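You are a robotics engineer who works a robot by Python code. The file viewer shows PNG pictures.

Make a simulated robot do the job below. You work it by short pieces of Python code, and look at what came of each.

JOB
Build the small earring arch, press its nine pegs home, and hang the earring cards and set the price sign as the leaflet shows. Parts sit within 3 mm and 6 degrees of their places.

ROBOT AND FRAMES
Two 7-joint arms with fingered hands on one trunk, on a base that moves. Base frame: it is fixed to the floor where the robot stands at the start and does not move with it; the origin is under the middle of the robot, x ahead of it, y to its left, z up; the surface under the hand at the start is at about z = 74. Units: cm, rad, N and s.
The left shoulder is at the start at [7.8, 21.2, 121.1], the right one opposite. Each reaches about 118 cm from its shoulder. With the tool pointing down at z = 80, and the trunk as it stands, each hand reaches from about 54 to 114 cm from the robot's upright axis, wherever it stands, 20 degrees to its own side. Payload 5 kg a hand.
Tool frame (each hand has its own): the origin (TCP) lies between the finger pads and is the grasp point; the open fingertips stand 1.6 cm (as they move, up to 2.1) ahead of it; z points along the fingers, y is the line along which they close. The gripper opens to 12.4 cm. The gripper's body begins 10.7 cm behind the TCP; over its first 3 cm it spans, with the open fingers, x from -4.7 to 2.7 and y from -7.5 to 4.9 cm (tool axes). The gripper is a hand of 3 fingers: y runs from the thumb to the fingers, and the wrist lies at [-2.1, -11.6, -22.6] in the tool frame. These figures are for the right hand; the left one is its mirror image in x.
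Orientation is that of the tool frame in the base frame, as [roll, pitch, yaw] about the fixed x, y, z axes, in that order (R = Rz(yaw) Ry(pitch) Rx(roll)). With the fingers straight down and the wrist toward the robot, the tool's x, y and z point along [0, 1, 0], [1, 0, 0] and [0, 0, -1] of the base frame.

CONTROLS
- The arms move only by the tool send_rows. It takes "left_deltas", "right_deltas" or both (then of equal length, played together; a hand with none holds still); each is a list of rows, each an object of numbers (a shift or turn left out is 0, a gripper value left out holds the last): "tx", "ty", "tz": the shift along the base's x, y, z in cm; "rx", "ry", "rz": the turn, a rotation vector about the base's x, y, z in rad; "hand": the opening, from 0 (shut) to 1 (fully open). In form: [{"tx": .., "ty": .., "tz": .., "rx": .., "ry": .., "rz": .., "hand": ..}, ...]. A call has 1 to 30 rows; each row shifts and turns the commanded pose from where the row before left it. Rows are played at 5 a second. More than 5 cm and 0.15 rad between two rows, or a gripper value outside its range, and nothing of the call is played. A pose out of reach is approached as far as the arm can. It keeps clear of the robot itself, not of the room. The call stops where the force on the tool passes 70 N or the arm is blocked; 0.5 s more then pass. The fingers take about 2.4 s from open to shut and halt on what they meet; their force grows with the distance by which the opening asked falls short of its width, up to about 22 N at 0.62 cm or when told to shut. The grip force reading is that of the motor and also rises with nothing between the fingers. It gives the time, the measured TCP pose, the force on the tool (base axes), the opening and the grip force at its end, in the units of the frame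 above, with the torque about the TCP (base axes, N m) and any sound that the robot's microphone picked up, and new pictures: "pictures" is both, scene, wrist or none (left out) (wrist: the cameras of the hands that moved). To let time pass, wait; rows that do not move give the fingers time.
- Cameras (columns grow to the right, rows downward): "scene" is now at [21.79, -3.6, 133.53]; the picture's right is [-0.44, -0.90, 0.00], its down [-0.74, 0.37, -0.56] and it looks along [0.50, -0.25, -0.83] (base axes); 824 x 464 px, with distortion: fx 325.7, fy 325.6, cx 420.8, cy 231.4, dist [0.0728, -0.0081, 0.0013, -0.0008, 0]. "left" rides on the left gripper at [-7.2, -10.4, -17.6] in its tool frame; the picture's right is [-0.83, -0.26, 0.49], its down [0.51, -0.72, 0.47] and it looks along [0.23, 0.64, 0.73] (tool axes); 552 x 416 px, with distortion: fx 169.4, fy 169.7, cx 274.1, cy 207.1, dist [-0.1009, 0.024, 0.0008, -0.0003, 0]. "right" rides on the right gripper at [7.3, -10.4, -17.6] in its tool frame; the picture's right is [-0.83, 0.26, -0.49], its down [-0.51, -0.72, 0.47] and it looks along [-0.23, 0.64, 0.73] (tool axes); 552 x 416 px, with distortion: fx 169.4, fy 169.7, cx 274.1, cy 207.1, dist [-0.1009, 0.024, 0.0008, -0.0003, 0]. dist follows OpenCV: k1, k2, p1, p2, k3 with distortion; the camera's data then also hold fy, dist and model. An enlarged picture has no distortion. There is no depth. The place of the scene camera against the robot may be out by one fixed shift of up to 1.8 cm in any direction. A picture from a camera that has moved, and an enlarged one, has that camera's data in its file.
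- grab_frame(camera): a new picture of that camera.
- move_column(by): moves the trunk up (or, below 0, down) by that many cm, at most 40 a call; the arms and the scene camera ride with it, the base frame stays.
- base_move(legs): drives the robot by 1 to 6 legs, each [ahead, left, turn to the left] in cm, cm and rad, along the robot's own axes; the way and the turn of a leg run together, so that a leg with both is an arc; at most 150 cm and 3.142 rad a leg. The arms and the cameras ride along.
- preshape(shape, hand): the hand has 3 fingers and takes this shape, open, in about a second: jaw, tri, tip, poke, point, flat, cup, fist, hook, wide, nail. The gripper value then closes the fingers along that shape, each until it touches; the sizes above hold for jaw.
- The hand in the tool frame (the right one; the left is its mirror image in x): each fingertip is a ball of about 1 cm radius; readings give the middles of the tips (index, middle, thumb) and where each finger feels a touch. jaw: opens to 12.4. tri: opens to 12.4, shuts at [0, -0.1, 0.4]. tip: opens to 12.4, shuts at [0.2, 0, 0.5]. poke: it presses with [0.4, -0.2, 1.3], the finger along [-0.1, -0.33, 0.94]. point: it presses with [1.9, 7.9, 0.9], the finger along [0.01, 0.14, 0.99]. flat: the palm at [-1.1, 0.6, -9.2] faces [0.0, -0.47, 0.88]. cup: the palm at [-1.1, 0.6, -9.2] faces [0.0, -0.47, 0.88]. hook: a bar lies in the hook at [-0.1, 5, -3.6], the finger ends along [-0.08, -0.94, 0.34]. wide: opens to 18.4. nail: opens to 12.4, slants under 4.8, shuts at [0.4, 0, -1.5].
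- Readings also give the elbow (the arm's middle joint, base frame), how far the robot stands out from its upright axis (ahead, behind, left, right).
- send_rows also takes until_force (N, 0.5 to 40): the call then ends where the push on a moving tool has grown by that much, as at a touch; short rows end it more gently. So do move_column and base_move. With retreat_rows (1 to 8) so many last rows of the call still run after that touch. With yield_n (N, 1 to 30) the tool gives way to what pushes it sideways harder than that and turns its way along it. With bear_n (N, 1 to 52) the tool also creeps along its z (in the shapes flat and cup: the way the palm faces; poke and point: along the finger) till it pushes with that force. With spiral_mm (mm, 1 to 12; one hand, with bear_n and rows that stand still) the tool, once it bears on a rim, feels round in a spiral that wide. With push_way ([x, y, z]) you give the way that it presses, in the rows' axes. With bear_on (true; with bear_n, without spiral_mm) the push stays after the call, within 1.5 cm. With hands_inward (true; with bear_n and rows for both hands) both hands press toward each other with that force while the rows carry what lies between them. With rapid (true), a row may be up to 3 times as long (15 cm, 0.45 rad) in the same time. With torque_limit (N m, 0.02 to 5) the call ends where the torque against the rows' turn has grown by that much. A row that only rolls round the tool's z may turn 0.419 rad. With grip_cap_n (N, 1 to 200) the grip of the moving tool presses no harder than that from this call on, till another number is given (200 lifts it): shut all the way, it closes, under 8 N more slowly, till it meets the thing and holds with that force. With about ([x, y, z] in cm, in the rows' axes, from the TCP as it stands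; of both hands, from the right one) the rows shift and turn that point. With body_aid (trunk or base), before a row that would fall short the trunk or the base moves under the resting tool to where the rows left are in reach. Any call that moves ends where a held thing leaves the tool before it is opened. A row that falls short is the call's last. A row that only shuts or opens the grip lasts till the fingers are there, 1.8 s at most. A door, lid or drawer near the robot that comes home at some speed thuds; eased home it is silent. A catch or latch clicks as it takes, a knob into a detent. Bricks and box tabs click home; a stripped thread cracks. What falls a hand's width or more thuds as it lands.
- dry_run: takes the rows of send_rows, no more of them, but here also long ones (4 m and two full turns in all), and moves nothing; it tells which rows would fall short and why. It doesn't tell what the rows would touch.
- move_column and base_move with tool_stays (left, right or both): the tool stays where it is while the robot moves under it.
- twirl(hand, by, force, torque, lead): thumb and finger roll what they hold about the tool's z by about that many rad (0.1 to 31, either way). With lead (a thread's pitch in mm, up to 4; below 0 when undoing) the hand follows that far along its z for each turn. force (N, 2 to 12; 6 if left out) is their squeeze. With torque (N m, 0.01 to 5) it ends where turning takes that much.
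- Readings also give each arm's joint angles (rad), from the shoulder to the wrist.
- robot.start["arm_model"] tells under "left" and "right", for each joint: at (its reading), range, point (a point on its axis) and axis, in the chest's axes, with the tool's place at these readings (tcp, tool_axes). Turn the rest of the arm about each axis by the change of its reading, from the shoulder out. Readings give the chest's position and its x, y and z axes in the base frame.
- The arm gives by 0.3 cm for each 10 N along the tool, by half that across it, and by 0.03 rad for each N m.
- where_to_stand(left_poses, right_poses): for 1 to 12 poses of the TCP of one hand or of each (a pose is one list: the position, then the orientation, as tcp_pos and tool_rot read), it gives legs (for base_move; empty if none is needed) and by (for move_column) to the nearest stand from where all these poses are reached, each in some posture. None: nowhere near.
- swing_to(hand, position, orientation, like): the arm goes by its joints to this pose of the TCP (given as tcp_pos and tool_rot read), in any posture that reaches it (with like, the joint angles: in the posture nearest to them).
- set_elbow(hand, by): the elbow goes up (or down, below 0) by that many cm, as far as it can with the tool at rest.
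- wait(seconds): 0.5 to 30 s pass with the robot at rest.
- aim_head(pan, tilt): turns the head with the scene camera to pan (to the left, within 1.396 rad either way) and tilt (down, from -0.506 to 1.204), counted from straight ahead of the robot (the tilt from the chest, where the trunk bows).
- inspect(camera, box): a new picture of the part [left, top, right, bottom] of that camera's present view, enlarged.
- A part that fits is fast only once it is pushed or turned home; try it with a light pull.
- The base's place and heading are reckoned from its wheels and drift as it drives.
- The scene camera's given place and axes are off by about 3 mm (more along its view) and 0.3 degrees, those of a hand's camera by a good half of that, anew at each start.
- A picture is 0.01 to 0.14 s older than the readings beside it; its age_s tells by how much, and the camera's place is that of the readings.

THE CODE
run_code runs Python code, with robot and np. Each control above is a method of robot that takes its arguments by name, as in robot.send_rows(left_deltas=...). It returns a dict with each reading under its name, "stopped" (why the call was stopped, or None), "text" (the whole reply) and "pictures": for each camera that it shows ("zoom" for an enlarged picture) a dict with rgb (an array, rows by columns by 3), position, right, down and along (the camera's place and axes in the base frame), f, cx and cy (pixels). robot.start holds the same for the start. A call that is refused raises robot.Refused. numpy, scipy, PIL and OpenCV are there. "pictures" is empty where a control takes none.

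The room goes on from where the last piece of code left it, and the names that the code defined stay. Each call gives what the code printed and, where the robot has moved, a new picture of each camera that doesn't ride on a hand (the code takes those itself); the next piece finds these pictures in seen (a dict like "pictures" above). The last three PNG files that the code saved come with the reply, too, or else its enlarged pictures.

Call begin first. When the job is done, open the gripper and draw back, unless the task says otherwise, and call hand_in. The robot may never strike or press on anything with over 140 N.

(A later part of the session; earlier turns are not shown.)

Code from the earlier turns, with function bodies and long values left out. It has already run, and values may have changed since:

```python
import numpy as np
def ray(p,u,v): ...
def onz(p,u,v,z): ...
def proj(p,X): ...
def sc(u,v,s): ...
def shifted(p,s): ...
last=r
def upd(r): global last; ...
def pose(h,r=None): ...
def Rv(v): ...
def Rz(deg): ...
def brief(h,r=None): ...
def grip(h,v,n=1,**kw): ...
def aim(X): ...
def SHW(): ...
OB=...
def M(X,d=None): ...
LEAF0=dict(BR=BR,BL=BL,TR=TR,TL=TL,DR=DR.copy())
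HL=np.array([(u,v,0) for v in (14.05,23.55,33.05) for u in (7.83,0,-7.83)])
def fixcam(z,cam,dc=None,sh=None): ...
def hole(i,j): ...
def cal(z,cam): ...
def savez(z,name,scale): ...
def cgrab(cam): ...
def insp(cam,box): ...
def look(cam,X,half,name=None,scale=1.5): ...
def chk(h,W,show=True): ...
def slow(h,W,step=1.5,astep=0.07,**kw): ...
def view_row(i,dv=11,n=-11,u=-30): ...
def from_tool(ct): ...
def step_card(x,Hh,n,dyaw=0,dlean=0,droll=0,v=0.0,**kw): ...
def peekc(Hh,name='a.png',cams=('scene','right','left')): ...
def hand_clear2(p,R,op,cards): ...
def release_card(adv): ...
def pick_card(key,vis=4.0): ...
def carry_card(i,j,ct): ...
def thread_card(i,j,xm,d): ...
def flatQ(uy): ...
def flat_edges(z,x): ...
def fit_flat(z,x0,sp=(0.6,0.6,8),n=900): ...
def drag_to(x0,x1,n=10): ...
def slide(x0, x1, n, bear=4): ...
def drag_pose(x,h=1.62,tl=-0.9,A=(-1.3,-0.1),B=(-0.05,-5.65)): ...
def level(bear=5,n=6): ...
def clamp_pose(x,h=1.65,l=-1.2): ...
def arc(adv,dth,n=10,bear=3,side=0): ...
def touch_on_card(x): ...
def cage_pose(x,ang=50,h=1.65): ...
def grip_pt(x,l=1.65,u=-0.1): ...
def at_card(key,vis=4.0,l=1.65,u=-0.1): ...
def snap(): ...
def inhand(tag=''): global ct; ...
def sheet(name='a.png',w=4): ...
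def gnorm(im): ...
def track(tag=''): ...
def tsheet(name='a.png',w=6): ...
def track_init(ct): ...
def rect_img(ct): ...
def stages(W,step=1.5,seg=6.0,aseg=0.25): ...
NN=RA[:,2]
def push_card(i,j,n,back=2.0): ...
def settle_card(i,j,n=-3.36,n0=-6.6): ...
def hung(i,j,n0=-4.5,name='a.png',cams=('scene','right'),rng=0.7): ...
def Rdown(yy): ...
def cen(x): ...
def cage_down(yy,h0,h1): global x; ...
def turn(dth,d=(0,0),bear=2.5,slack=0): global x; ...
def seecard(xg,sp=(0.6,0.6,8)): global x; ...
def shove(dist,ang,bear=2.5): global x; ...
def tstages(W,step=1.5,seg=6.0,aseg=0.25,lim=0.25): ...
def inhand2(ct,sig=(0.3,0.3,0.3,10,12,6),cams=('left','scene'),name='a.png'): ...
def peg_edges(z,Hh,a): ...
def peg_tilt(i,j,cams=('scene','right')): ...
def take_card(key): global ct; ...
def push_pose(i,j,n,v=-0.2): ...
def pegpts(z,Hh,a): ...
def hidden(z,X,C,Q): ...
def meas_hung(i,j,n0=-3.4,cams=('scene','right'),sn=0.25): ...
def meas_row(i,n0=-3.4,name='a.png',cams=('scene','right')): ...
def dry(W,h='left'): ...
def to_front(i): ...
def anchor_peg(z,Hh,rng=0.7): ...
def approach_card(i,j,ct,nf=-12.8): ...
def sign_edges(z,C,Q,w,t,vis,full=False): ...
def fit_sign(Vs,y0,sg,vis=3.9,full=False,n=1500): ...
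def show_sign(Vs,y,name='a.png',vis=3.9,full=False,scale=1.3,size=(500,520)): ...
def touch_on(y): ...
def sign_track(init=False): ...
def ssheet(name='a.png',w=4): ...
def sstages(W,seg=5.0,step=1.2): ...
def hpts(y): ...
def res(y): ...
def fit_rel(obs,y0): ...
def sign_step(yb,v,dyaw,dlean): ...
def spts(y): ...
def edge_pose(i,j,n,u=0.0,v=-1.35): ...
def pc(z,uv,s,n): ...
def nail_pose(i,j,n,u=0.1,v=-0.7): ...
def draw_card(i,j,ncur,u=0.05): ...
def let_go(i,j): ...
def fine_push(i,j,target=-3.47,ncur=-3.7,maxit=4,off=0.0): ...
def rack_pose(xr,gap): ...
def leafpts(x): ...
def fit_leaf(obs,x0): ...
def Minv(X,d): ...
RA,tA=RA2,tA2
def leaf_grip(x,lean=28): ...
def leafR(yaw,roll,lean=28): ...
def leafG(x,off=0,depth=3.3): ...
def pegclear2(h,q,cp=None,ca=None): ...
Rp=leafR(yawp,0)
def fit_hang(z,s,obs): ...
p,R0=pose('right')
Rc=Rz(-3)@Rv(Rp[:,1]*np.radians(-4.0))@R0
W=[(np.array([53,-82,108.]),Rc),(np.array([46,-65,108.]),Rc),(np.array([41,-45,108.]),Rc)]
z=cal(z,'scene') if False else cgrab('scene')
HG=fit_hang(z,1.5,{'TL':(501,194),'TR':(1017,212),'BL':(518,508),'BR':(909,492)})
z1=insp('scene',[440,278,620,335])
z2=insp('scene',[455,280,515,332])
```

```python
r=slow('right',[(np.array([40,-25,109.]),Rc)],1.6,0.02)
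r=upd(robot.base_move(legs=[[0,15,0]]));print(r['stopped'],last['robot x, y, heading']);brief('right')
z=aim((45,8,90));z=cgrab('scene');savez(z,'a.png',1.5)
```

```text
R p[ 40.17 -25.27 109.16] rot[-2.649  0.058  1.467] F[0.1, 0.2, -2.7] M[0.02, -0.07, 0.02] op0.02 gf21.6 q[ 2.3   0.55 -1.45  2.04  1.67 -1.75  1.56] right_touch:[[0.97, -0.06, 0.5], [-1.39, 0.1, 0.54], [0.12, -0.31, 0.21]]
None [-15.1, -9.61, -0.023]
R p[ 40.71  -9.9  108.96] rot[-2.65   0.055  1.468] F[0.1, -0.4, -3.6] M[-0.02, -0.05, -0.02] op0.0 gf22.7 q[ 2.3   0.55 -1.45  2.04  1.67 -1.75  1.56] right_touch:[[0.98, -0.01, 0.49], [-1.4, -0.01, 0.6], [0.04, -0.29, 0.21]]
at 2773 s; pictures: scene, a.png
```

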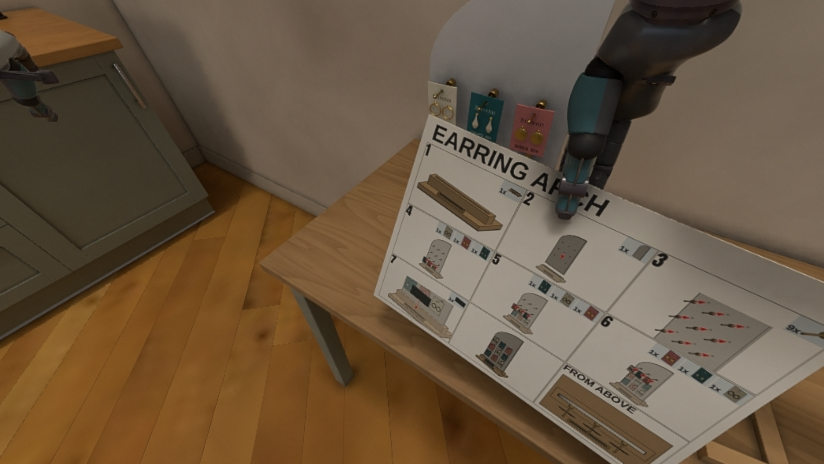

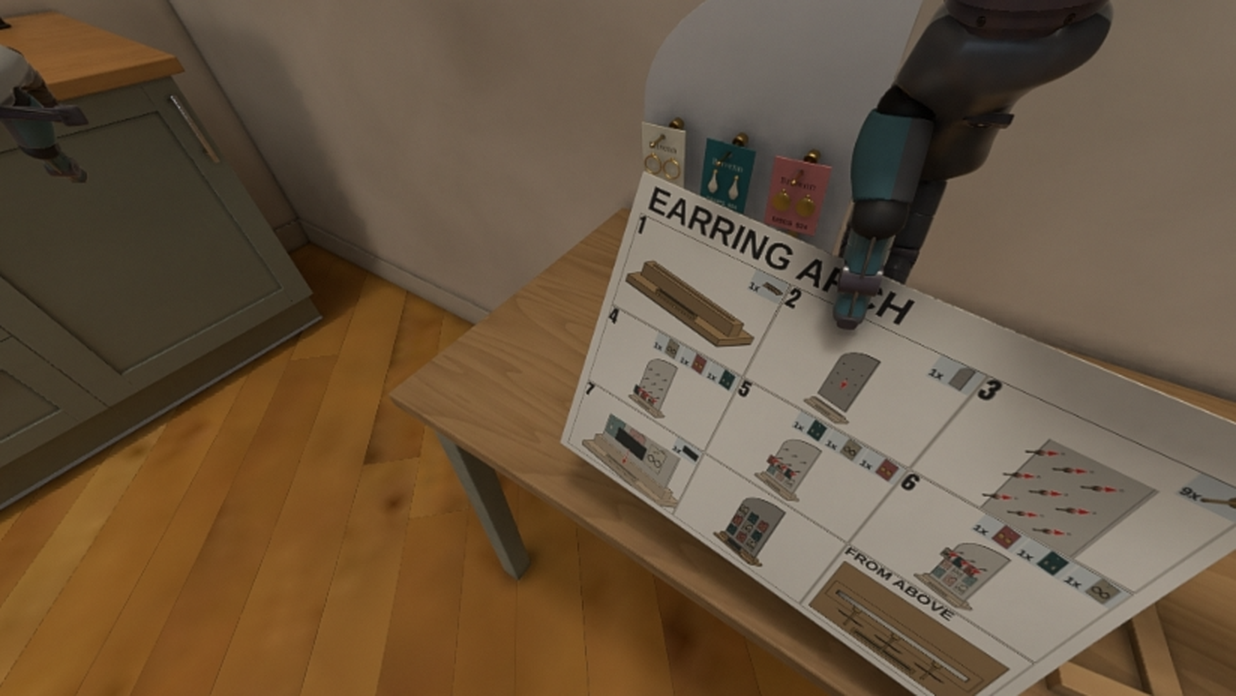

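```python
print('table NL',onz(z,*sc(390,395,1.5),74).round(2))
print((proj(z,[RA@(HL[k]-[0,0.25,6.0])+tA for k in (6,7,8)])*1.5).round(0),(proj(z,[RA@(HL[k]-[0,0,0.5])+tA for k in (6,7,8)])*1.5).round(0))
W=[(np.array([42.5,5,108.]),Rc),(np.array([44.5,19,105.5]),Rc)]
OBl=OB.pop('leaf');chk('right',W);dry(W,'right')
```

```text
table NL [36.99 45.72 74.  ]
[[653. 147.]
 [720. 164.]
 [794. 184.]] [[678. 125.]
 [742. 141.]
 [814. 157.]]
[ 2.3   0.23 -1.48  1.8   1.64 -1.73  1.65] 0.0 {'panel': (10.4, 'knuck'), 'pegs': (5.0, 'pip', 8)}
[ 2.28 -0.06 -1.52  1.49  1.59 -1.7   1.62] 0.0 {'panel': (10.5, 'knuck'), 'pegs': (4.8, 'knuck', 6)}
6 every row is in reach
right fingertips at the last pose, as now bent (base frame): [[44.9, 19.8, 104.9], [44.7, 17.3, 104.9], [43.3, 19.1, 105.9]]
at 2773 s; pictures: scene
```

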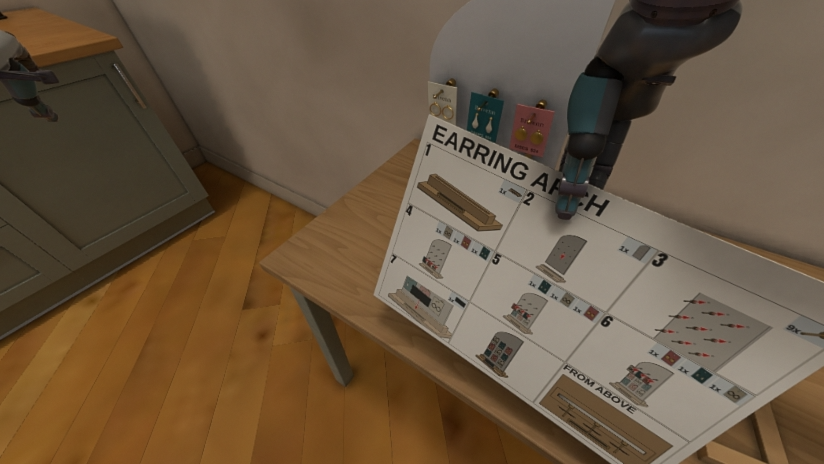

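```python
W=[(np.array([41.5,5,108.]),Rc),(np.array([43.5,19,105.]),Rc)]
r=slow('right',W,1.5,0.02)
z=aim((45,12,88));z=cgrab('scene');savez(z,'a.png',1.5)
z2=cgrab('right');savez(z2,'b.png',2)
```

```text
R p[ 43.25  18.83 105.04] rot[-2.651  0.058  1.461] F[-0.8, -1.5, -2.7] M[-0.02, -0.08, -0.01] op0.0 gf22.3 q[ 2.32 -0.06 -1.56  1.52  1.63 -1.66  1.65] right_touch:[[0.96, -0.01, 0.52], [-1.59, 0.02, 0.47], [0.05, -0.31, 0.27]]
at 2779 s; pictures: scene, a.png, b.png
```

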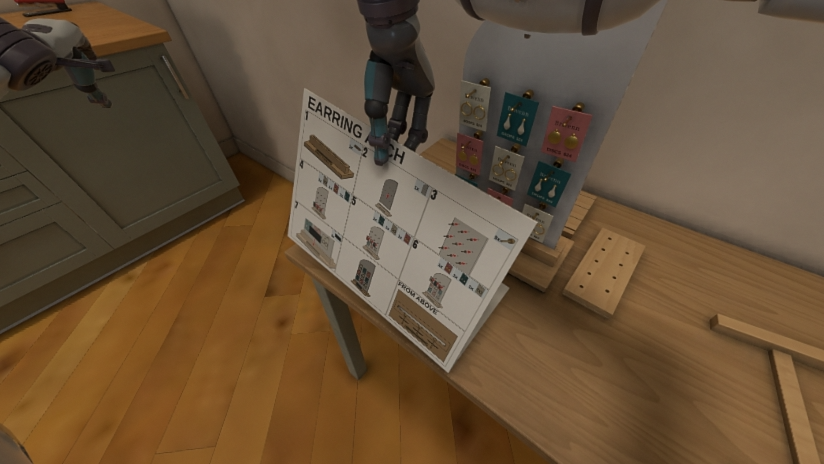

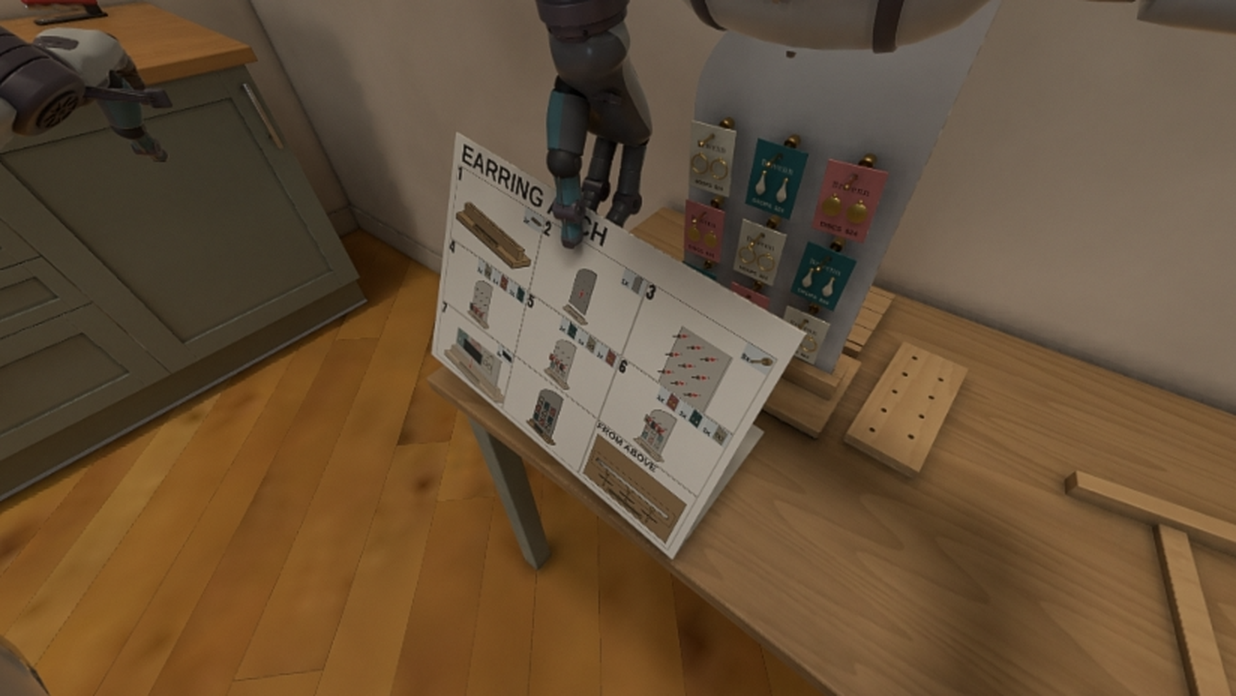

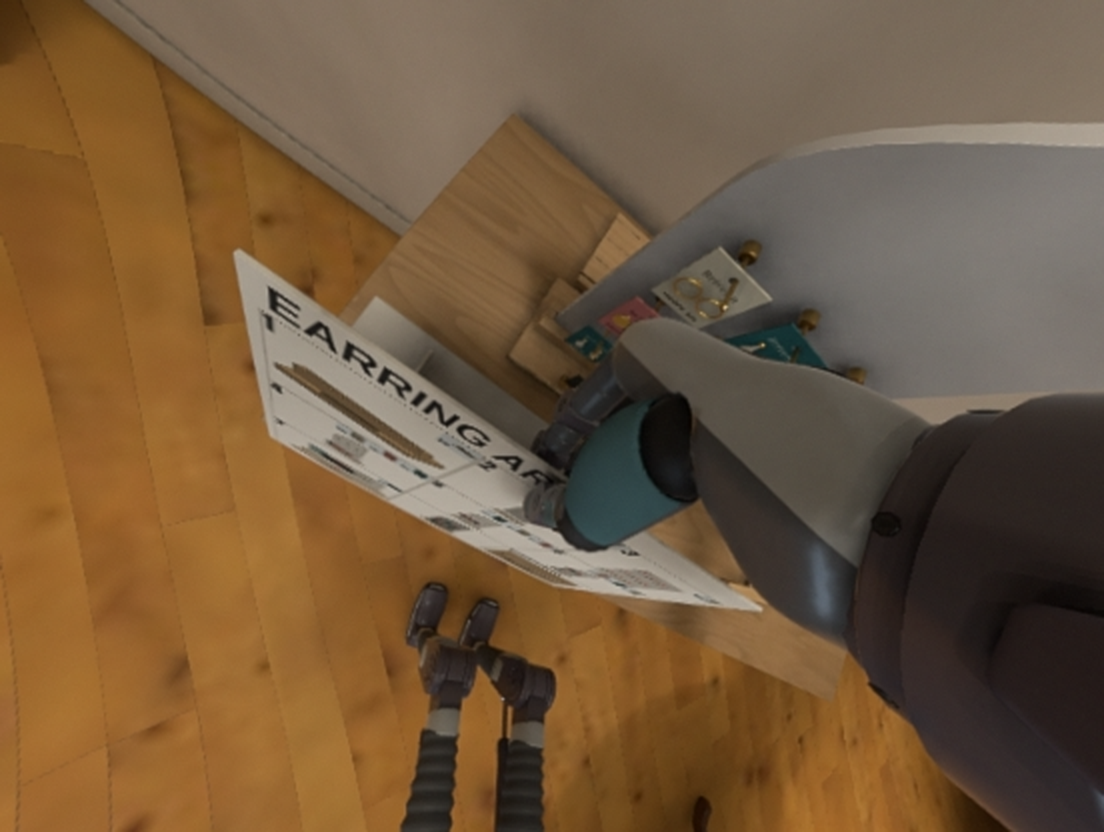

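```python
HG=fit_hang(z,1.5,{'TL':(456,132),'TR':(805,333),'BL':(432,353),'BR':(672,559),'FR':(763,431)})
print(z2['position'],ray(z2,*sc(430,600,2))[1].round(2),onz(z2,*sc(430,600,2),0).round(0),onz(z2,*sc(480,615,2),0).round(0),onz(z2,*sc(440,820,2),40).round(0))
print('NR',onz(z,*sc(817,433,1.5),75.74).round(2),'FL(hand)',onz(z2,*sc(377,296,2),(HG['FL']+pose('right')[0])[2]).round(1))
z3=insp('right',[170,270,330,415]);savez(z3,'b.png',1.5)
```

```text
[ 8.2 -9.1 -3.6] [-0.43  0.53 -0.36] rms 0.31
{'BL': [37.1, 41.7, 81.9], 'BR': [30.1, 0.5, 77.5], 'TL': [47.0, 37.0, 109.9], 'TR': [40.0, -4.2, 105.5], 'FL': [55.1, 38.3, 84.3], 'FR': [48.0, -2.8, 79.9]}
[ 43.409  27.417 125.208] [-0.38 -0.19 -0.9 ] [-10.   1.   0.] [-10. -19.   0.] [-44. -15.  40.]
NR [55.01 -8.91 75.74] FL(hand) [55.5 38.2 84.3]
at 2779 s; pictures: b.png
```

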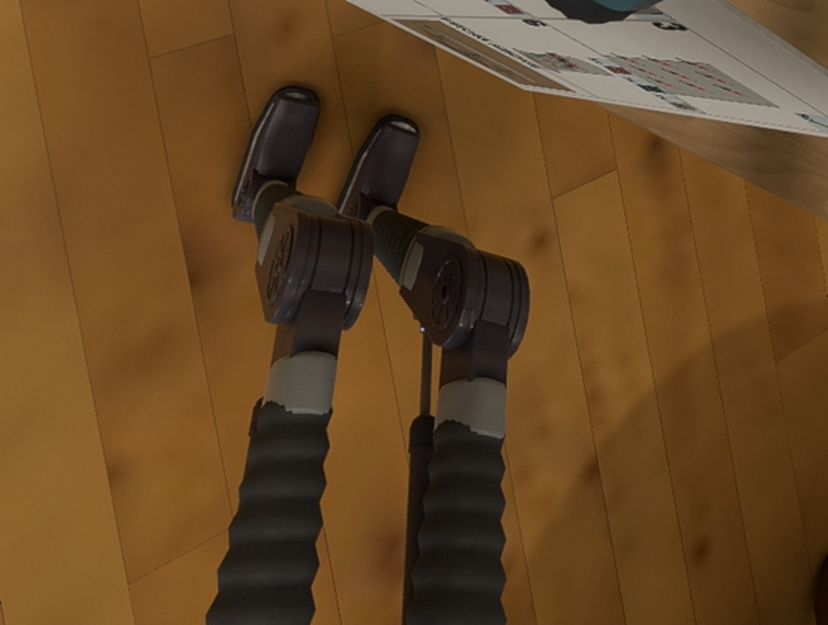

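```python
Rf=leafR(-9,0)
W=[(np.array([44.5,19.3,102.8]),Rc),(np.array([46.4,19.2,102.0]),Rc),(np.array([46.5,19.2,101.4]),Rc),(np.array([48.0,21.0,99.6]),Rc),(np.array([49.3,21.5,98.4]),Rf)]
chk('right',W)
r=slow('right',W,0.5,0.02,until_force=6)
z=cgrab('scene');savez(z,'a.png',1.5)
z2=cgrab('right');savez(z2,'b.png',2)
```

```text
[ 2.29 -0.07 -1.58  1.49  1.61 -1.63  1.63] 0.0 {'panel': (10.6, 'knuck'), 'pegs': (5.0, 'knuck', 6)}
[ 2.28 -0.07 -1.59  1.45  1.6  -1.62  1.59] 0.0 {'panel': (8.7, 'knuck'), 'pegs': (3.5, 'knuck', 6)}
[ 2.27 -0.07 -1.6   1.44  1.59 -1.62  1.59] 0.0 {'panel': (8.6, 'knuck'), 'pegs': (3.4, 'knuck', 6)}
[ 2.25 -0.12 -1.62  1.37  1.57 -1.6   1.55] 0.0 {'panel': (7.6, 'knuck'), 'pegs': (3.6, 'knuck', 6)}
[ 2.23 -0.1  -1.62  1.37  1.54 -1.54  1.6 ] 0.0 {'panel': (6.4, 'knuck'), 'pegs': (4.3, 'knuck', 6)}
R p[49.41 21.5  98.55] rot[-2.652  0.003  1.414] F[0.8, -1.3, -0.8] M[-0.18, 0.01, 0.07] op0.07 gf21.6 q[ 2.24 -0.1  -1.62  1.36  1.55 -1.55  1.59] right_touch:[[1.03, 0.11, 0.5], [-1.52, -0.02, 0.37], [0.02, -0.32, 0.34]]
at 2784 s; pictures: scene, a.png, b.png
```

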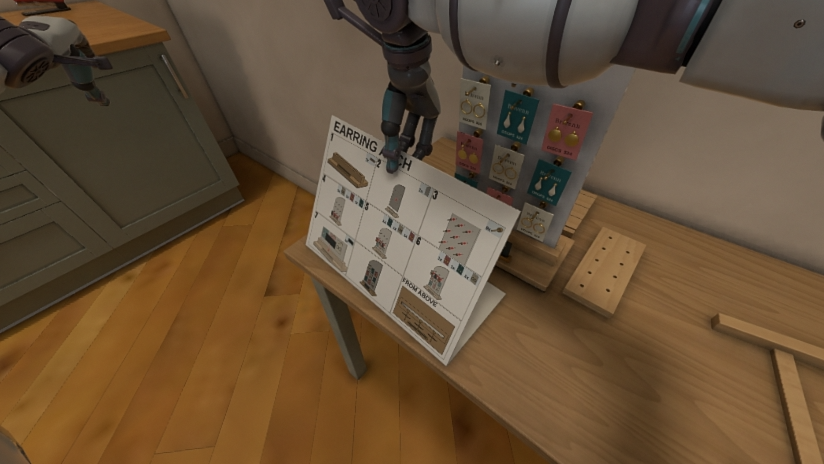

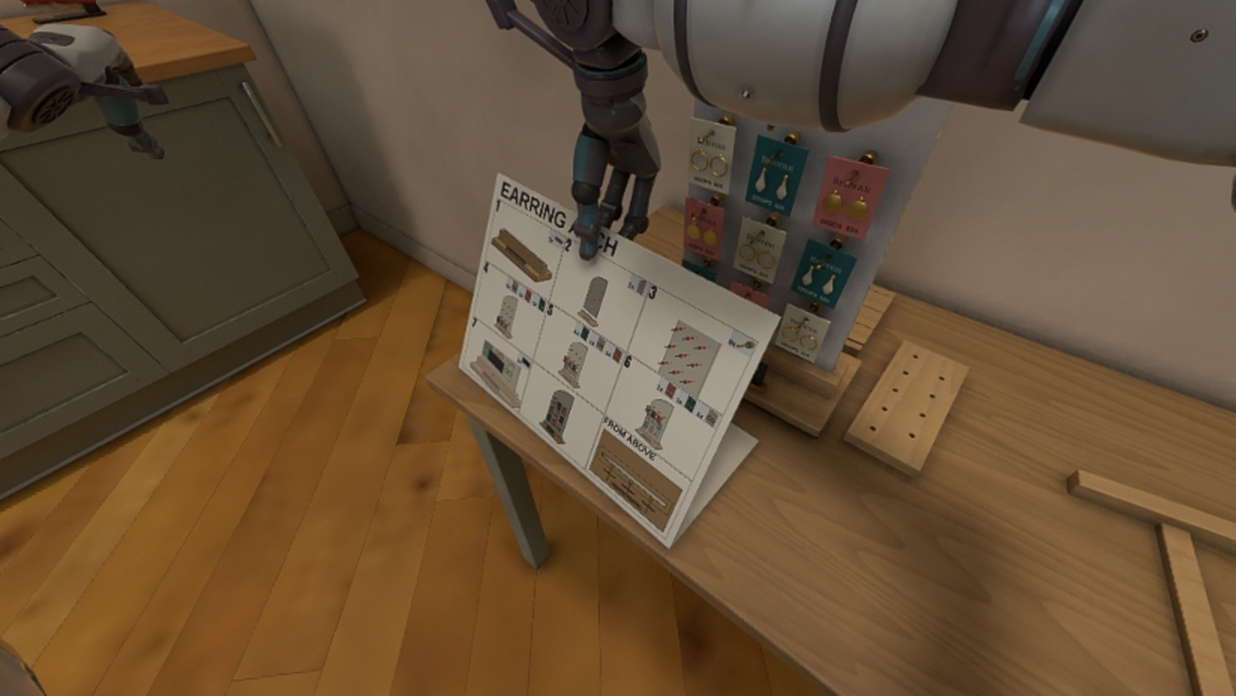

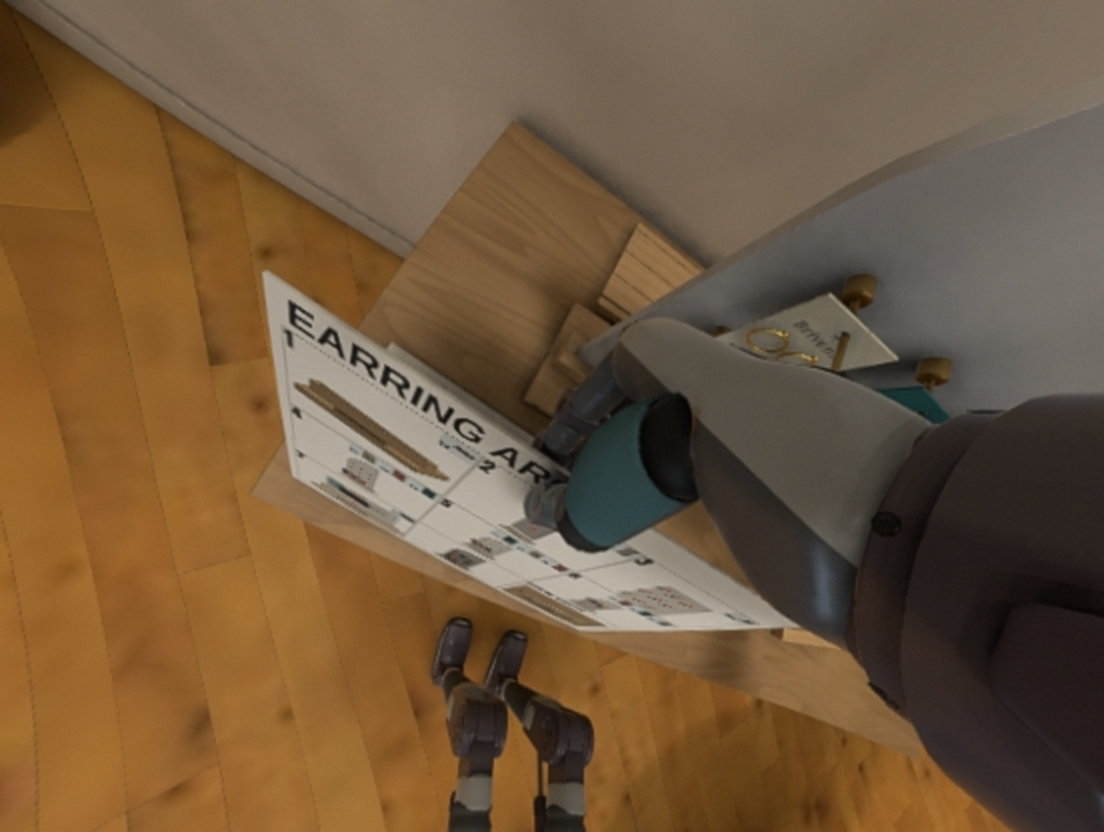

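```python
HG=fit_hang(z,1.5,{'TL':(498,173),'TR':(780,316),'BL':(458,365),'BR':(668,549),'FR':(759,441)})
print({k:M(LEAF0[k]).round(1).tolist() for k in ('BL','BR','TL','TR')})
print(onz(z,*sc(458,365,1.5),74.1).round(1),onz(z,*sc(668,549,1.5),74.1).round(1),onz(z,*sc(759,441,1.5),74.1).round(1))
```

```text
[-0.2 -0.7 -3.7] [-0.48  0.37 -0.31] rms 0.34
{'BL': [41.0, 42.5, 74.7], 'BR': [31.7, 1.6, 74.8], 'TL': [54.5, 39.6, 101.3], 'TR': [45.3, -1.4, 101.4], 'FL': [58.9, 38.5, 74.9], 'FR': [49.7, -2.5, 75.0]}
{'BL': [41.5, 40.5, 74.1], 'BR': [34.8, -0.9, 74.1], 'TL': [55.4, 37.2, 100.4], 'TR': [49.0, -3.5, 100.7]}
[41.2 43.4 74.1] [31.7  1.8 74.1] [50.9 -2.5 74.1]
at 2784 s; pictures: none, as the robot has not moved
```

```python
p,R0=pose('right')
Rf2=Rz(5)@R0
W=[(np.array([49.6,21.0,99.0]),Rz(2.5)@R0),(np.array([50.0,20.3,98.8]),Rf2),(np.array([50.3,20.3,97.9]),Rz(4)@R0)]
chk('right',W)
r=slow('right',W,0.3,0.015,until_force=5)
r=upd(robot.wait(seconds=0.6));brief('right')
z=cgrab('scene');savez(z,'a.png',1.5)
```

```text
[ 2.24 -0.09 -1.61  1.36  1.55 -1.55  1.54] 0.0 {'panel': (6.0, 'knuck'), 'pegs': (3.8, 'knuck', 6)}
[ 2.24 -0.08 -1.61  1.37  1.55 -1.54  1.49] 0.0 {'panel': (5.5, 'knuck'), 'pegs': (3.5, 'knuck', 6)}
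[ 2.23 -0.08 -1.62  1.36  1.54 -1.53  1.5 ] 0.0 {'panel': (5.2, 'knuck'), 'pegs': (3.5, 'knuck', 6)}
R p[50.25 20.38 98.2 ] rot[-2.654  0.005  1.489] F[0.2, -0.5, 0.1] M[-0.06, -0.02, -0.03] op0.04 gf22.1 q[ 2.22 -0.08 -1.61  1.36  1.54 -1.54  1.5 ] STOP:stopped in row 10 (right hand): the force on the tool changed by as much as was asked; the commanded pose now lies on the row's line, as far along as the tool got right_touch:[[0.75, 0.14, 0.48], [-1.53, 0.05, 0.4], [-0.12, -0.18, 0.37]]
R p[50.25 20.36 98.19] rot[-2.653  0.004  1.487] F[0.9, -0.9, -0.1] M[-0.08, -0.01, 0.02] op0.06 gf21.5 q[ 2.22 -0.08 -1.61  1.36  1.54 -1.54  1.5 ] right_touch:[[0.89, 0.21, 0.43], [-1.49, -0.01, 0.4], [-0.08, -0.19, 0.34]]
at 2788 s; pictures: scene, a.png
```

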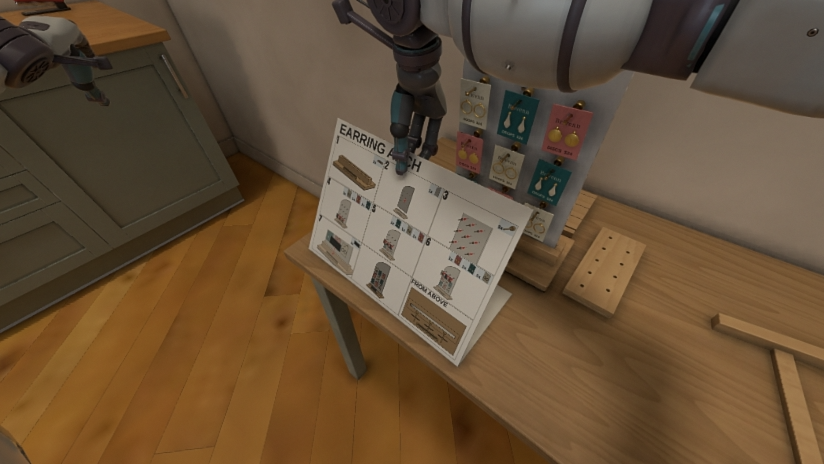

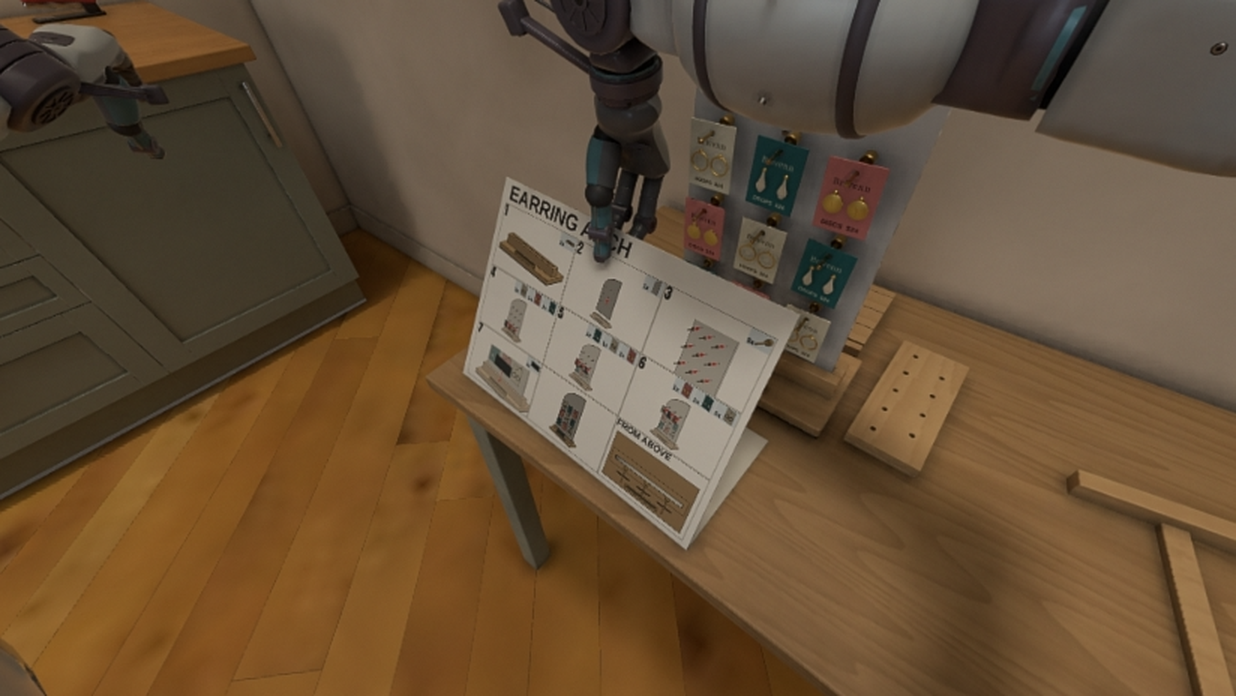

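```python
print(onz(z,*sc(463,372,1.5),74.1).round(1),onz(z,*sc(686,549,1.5),74.1).round(1),onz(z,*sc(768,442,1.5),74.1).round(1))
grip('right',0.1,2);grip('right',0.25,3);brief('right')
p,R0=pose('right');el=R0[:,0];uu=-R0[:,2]
W=[(p+el*5+uu*1.0,R0),(p+el*7+uu*6,R0),(p+el*7+uu*6+[-8,0,4],R0)]
chk('right',W);dry(W,'right')
z2=look('right',p,130,'b.png',1.5)
```

```text
[40.5 41.7 74.1] [32.7  0.  74.1] [51.4 -3.6 74.1]
R p[50.3  20.41 98.08] rot[-2.653  0.002  1.486] F[-0.6, 0.0, -0.5] M[-0.02, 0.01, -0.05] op3.11 gf0.0 q[ 2.22 -0.08 -1.61  1.36  1.54 -1.54  1.5 ]
[ 2.23 -0.2  -1.6   1.19  1.55 -1.55  1.45] 0.0 {'panel': (5.4, 'knuck'), 'pegs': (4.5, 'knuck', 6)}
[ 2.27 -0.27 -1.57  1.03  1.58 -1.59  1.36] 0.0 {'panel': (7.0, 'knuck'), 'pegs': (8.2, 'knuck', 6)}
[ 2.33 -0.22 -1.52  1.26  1.62 -1.64  1.54] 0.0 {'panel': (7.9, 'knuck'), 'pegs': (9.7, 'knuck', 6)}
4 every row is in reach
right fingertips at the last pose, as now bent (base frame): [[47.6, 27.8, 105.7], [47.4, 25.4, 105.7], [43.2, 27.3, 108.3]]
at 2791 s; pictures: scene, b.png
```

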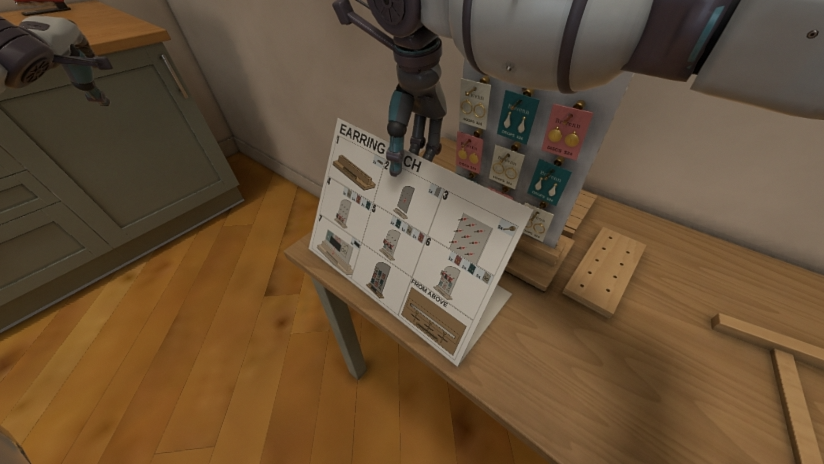

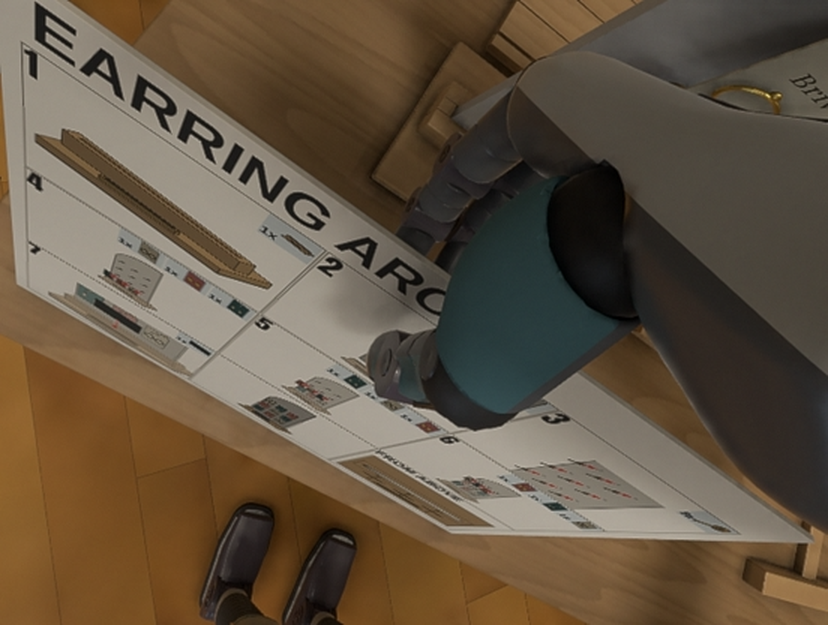

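```python
W=[(p+el*3.5+uu*1.5,R0),(p+el*6+uu*6.2,R0)]
r=slow('right',W,0.7,until_force=3)
if not r['stopped']:
    r=slow('right',[(p+el*6+uu*6.2+[-4,0,4],R0),(np.array([42,22,112.]),R0)],1.5)
z=cgrab('scene');savez(z,'a.png',1.5)
```

```text
R p[ 53.62  26.2  103.55] rot[-2.653  0.004  1.487] F[-1.0, 0.7, 0.7] M[0.0, -0.01, 0.02] op3.11 gf0.1 q[ 2.28 -0.24 -1.57  1.07  1.58 -1.59  1.37]
R p[ 42.02  22.07 112.01] rot[-2.656  0.002  1.485] F[-1.0, -0.2, -1.0] M[-0.01, -0.01, 0.02] op3.1 gf0.0 q[ 2.42 -0.09 -1.51  1.46  1.72 -1.64  1.62]
at 2798 s; pictures: scene, a.png
```

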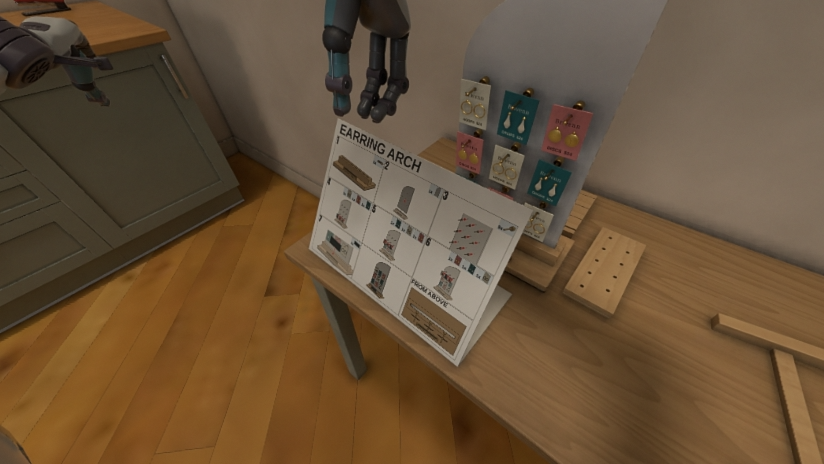

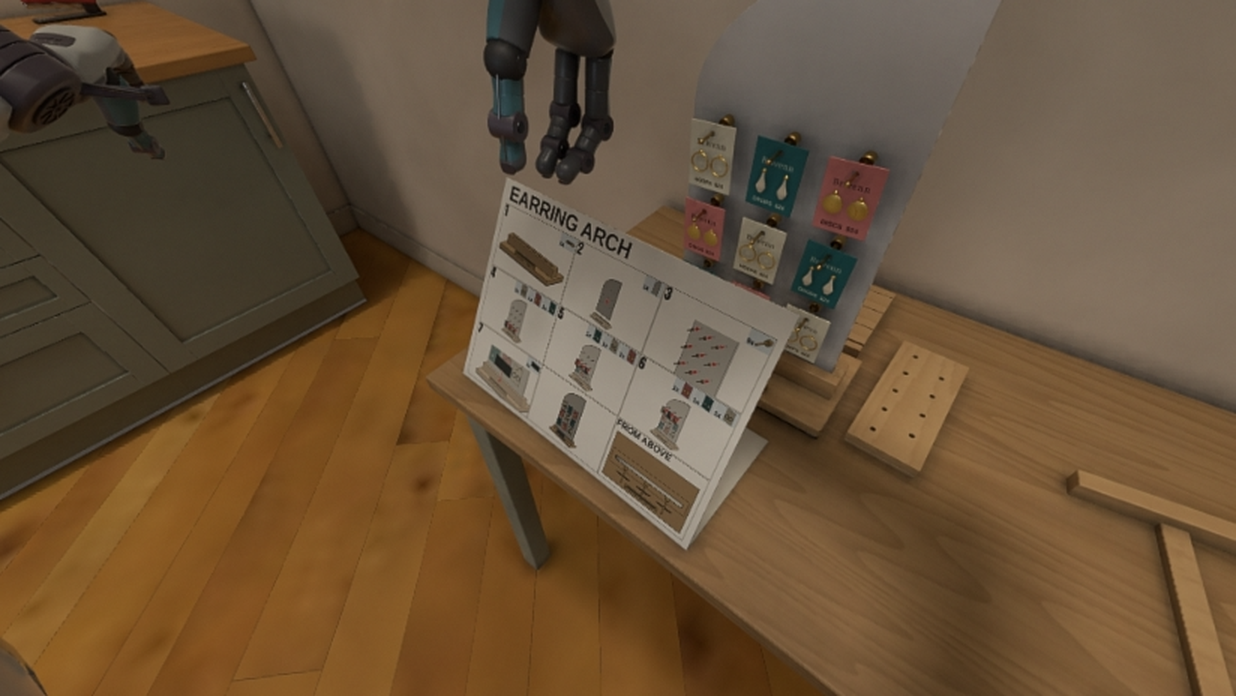

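```python
xl2=fit_leaf([(z,1.5,'BL',(463,372)),(z,1.5,'BR',(686,549)),(z,1.5,'TL',(507,177)),(z,1.5,'TR',(800,314)),(z,1.5,'FR',(768,442))],[37,21,-0.15])
Lp=leafpts(xl2);OB['leaf']=(Lp['BR'],Lp['BL']-Lp['BR'],Lp['TR']-Lp['BR'])
p,R0=pose('right')
W=[(np.array([39,0,112.]),R0),(np.array([39,-30,112.]),R0)]
chk('right',W)
r=slow('right',W,2.5)
s0=robot.start['pictures']['scene'];savez(s0,'a.png',1.5)
z=aim((55,-40,74));z=cgrab('scene');savez(z,'b.png',1.5)
```

```text
[36.84 20.58] -10.57 res [[0.28, -0.36, -0.15], [0.25, -0.11, 0.09], [-0.18, 0.19, 0.02], [-0.15, 0.08, -0.17], [-0.21, 0.19, -0.14]]
[ 2.41  0.37 -1.49  1.95  1.75 -1.66  1.65] 0.0 {'leaf': (10.1, 'pip'), 'pegs': (8.5, 'pip', 8)}
[ 2.39  1.01 -1.46  2.16  1.74 -1.72  1.23] 0.0 {'leaf': (10.8, 'pip'), 'pegs': (9.3, 'pip', 8)}
R p[ 38.93 -30.1  111.86] rot[-2.652  0.001  1.488] F[-0.8, 0.1, 0.3] M[-0.02, 0.03, 0.01] op3.1 gf0.0 q[ 2.42  1.01 -1.47  2.16  1.76 -1.72  1.22]
at 2805 s; pictures: scene, a.png, b.png
```

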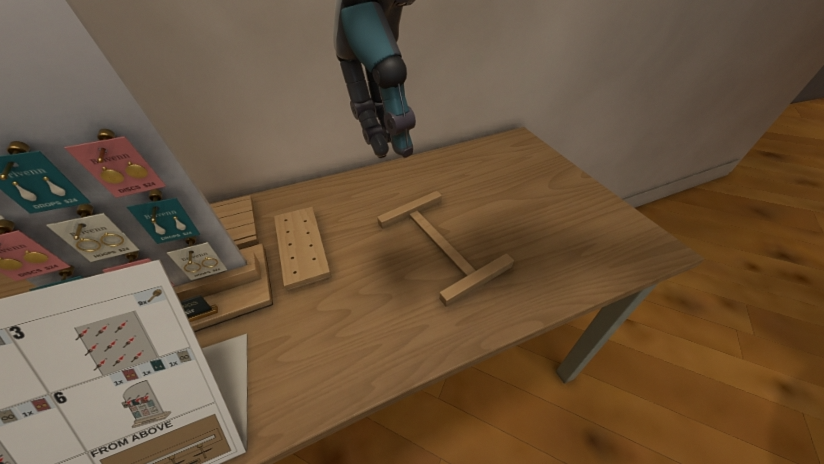

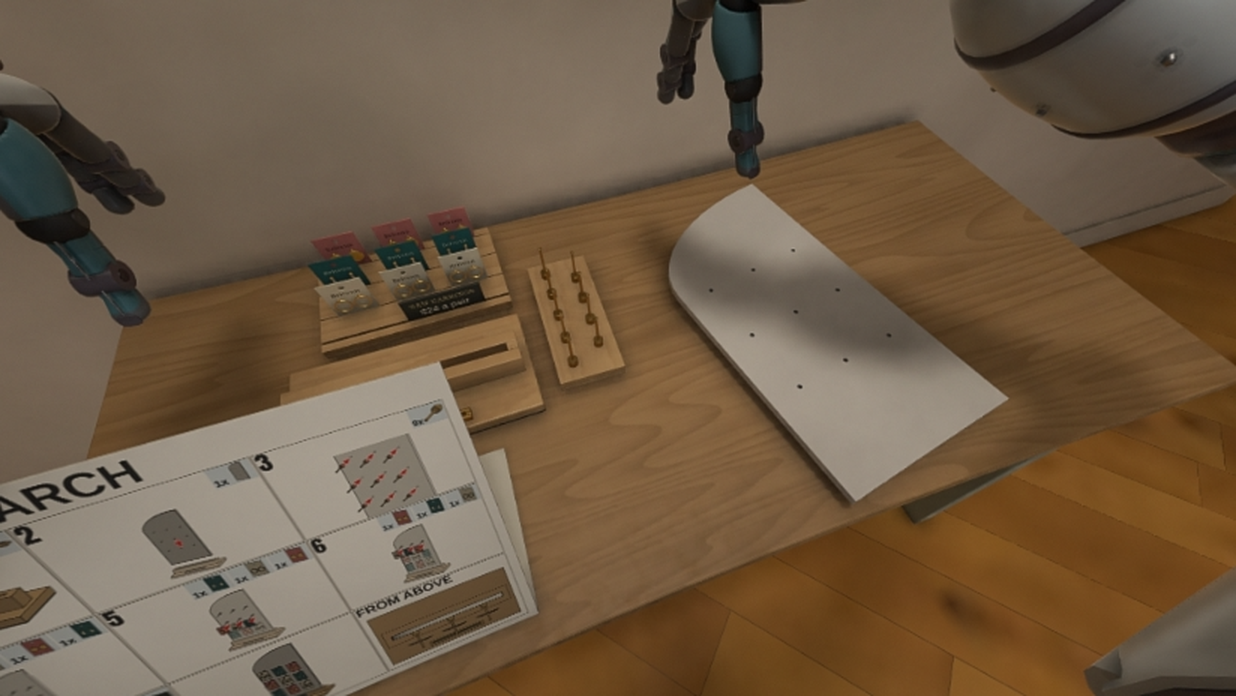

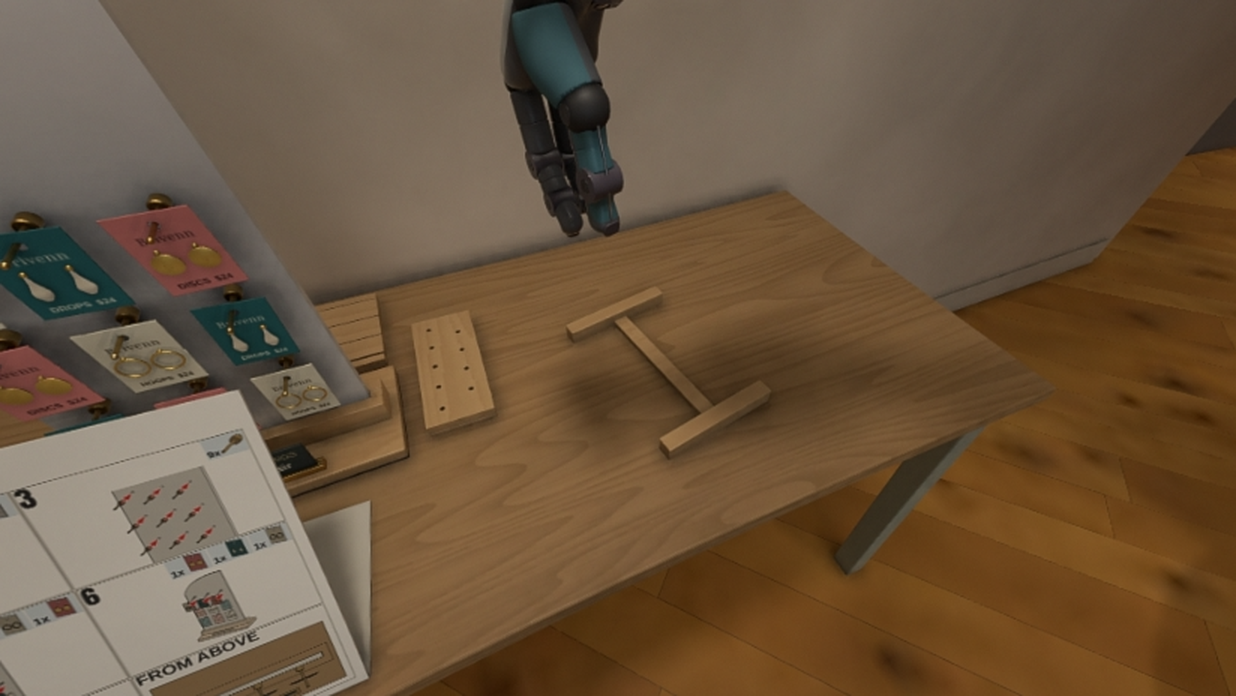

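```python
def tf(pic,FRuv,e1,e2):
    o=onz(pic,*sc(*FRuv,1.5),74);a=onz(pic,*sc(*e1,1.5),74);b=onz(pic,*sc(*e2,1.5),74)
    u=(b-a)/np.linalg.norm(b-a);n=np.array([u[1],-u[0],0]);print('yaw',np.degrees(np.arctan2(-u[0],u[1])).round(2),'depth',((a-o)@n).round(1))
    return lambda uv,zz_:np.array([(onz(pic,*sc(*uv,1.5),zz_)-o)@n,(onz(pic,*sc(*uv,1.5),zz_)-o)@u]).round(1)
try: s0c=fixcam(shifted(s0,SHW()),'scene')
except Exception as e: print(e);s0c=s0
A=tf(s0c,(917,121),(1200,392),(440,690));B=tf(z,(787,191),(1056,391),(400,694))
print('block NL',A((561,384),76),B((426,430),76),'block FR',A((585,256),76),B((469,311),76))
print('foot NR',A((545,406),75.75),B((408,452),75.75))
print('rack FR',A((489,227),75.8),B((377,293),75.8))
print('leaflet BR',A((538,613),74.1),B((370,679),74.1),'FR',A((504,449),74.1),B((371,501),74.1))
pc=[A(uv,77.76) for uv in [(855,502),(1008,398),(752,184)]];print('panel corners',pc,'centre',(pc[0]+pc[2])/2)
h=[B(uv,77) for uv in [(570,330),(659,289),(664,443),(766,385)]];print('H',h,np.mean(h,0))
```

```text
yaw -6.55 depth -63.7
yaw -8.12 depth -63.7
block NL [-36.2  84.4] [-35.7  84.7] block FR [-14.5  74.5] [-14.1  75. ]
foot NR [-38.5  87.2] [-38.1  87.3]
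rack FR [-2.5 87.7] [-2.9 88.4]
leaflet BR [-60.8  93.6] [-61.3  93.3] FR [-41.7  93.5] [-42.1  92.4]
panel corners [array([-62.7,  57.7]), array([-57.7,  33. ]), array([-9.7, 42.6])] centre [-36.2   50.15]
H [array([-26.3,  61.3]), array([-22.9,  43.9]), array([-51.2,  57. ]), array([-48.4,  39.4])] [-37.2  50.4]
at 2805 s; pictures: none, as the robot has not moved
```

```python
upd(robot.preshape(shape='fist',hand='right'))
pv,Rv_=view_row(1,9,-10,-35)
p,R0=pose('right')
W=[(np.array([48,-34,108.]),Rv_),(pv+[0,-6,3],Rv_),(pv,Rv_)]
print(pv);chk('right',W);dry(W,'right')
```

```text
[ 59.267 -20.766  91.636]
[ 2.11  1.47 -1.5   2.23  1.6  -0.62  1.15] 0.0 {}
[ 1.94  1.15 -1.59  1.99  1.24 -0.43  1.36] 0.0 {}
[ 1.84  1.05 -1.54  2.    0.97 -0.47  1.6 ] 0.0 {}
10 every row is in reach
right fingertips at the last pose, as now bent (base frame): [[58.4, -25.5, 96.8], [58.0, -26.4, 94.8], [62.0, -21.2, 95.2]]
at 2806 s; pictures: scene
```

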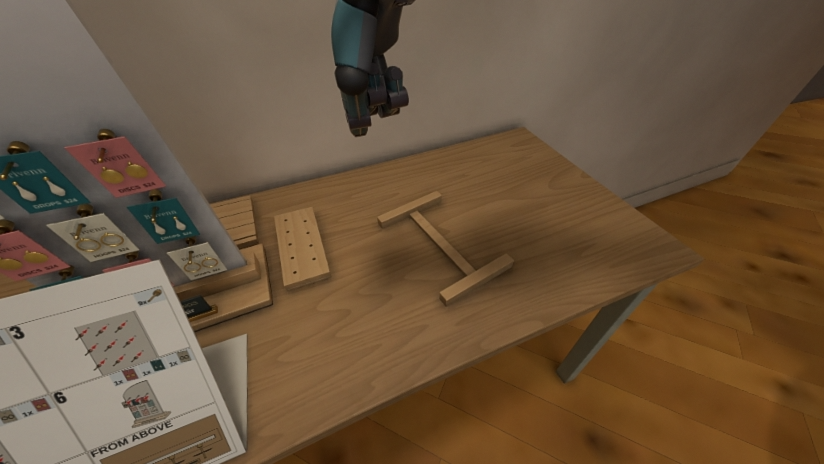

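```python
r=slow('right',W,2.5,0.1)
aim((60,5,98))
zr=cgrab('right');savez(zr,'a.png',2)
zc=look('right',hole(1,1)-NN*3-np.array([0,0,2]),110,'b.png',2)
zs=look('right',tA-NN*6+np.array([0,0,3]),55,'c.png',2)
```

```text
R p[ 59.32 -20.67  91.79] rot[-3.088 -0.877  1.451] F[-0.5, 0.0, -0.3] M[-0.01, -0.01, 0.02] op0.0 gf0.1 q[ 1.84  1.05 -1.53  2.    0.99 -0.48  1.58]
at 2812 s; pictures: scene, a.png, b.png, c.png
```

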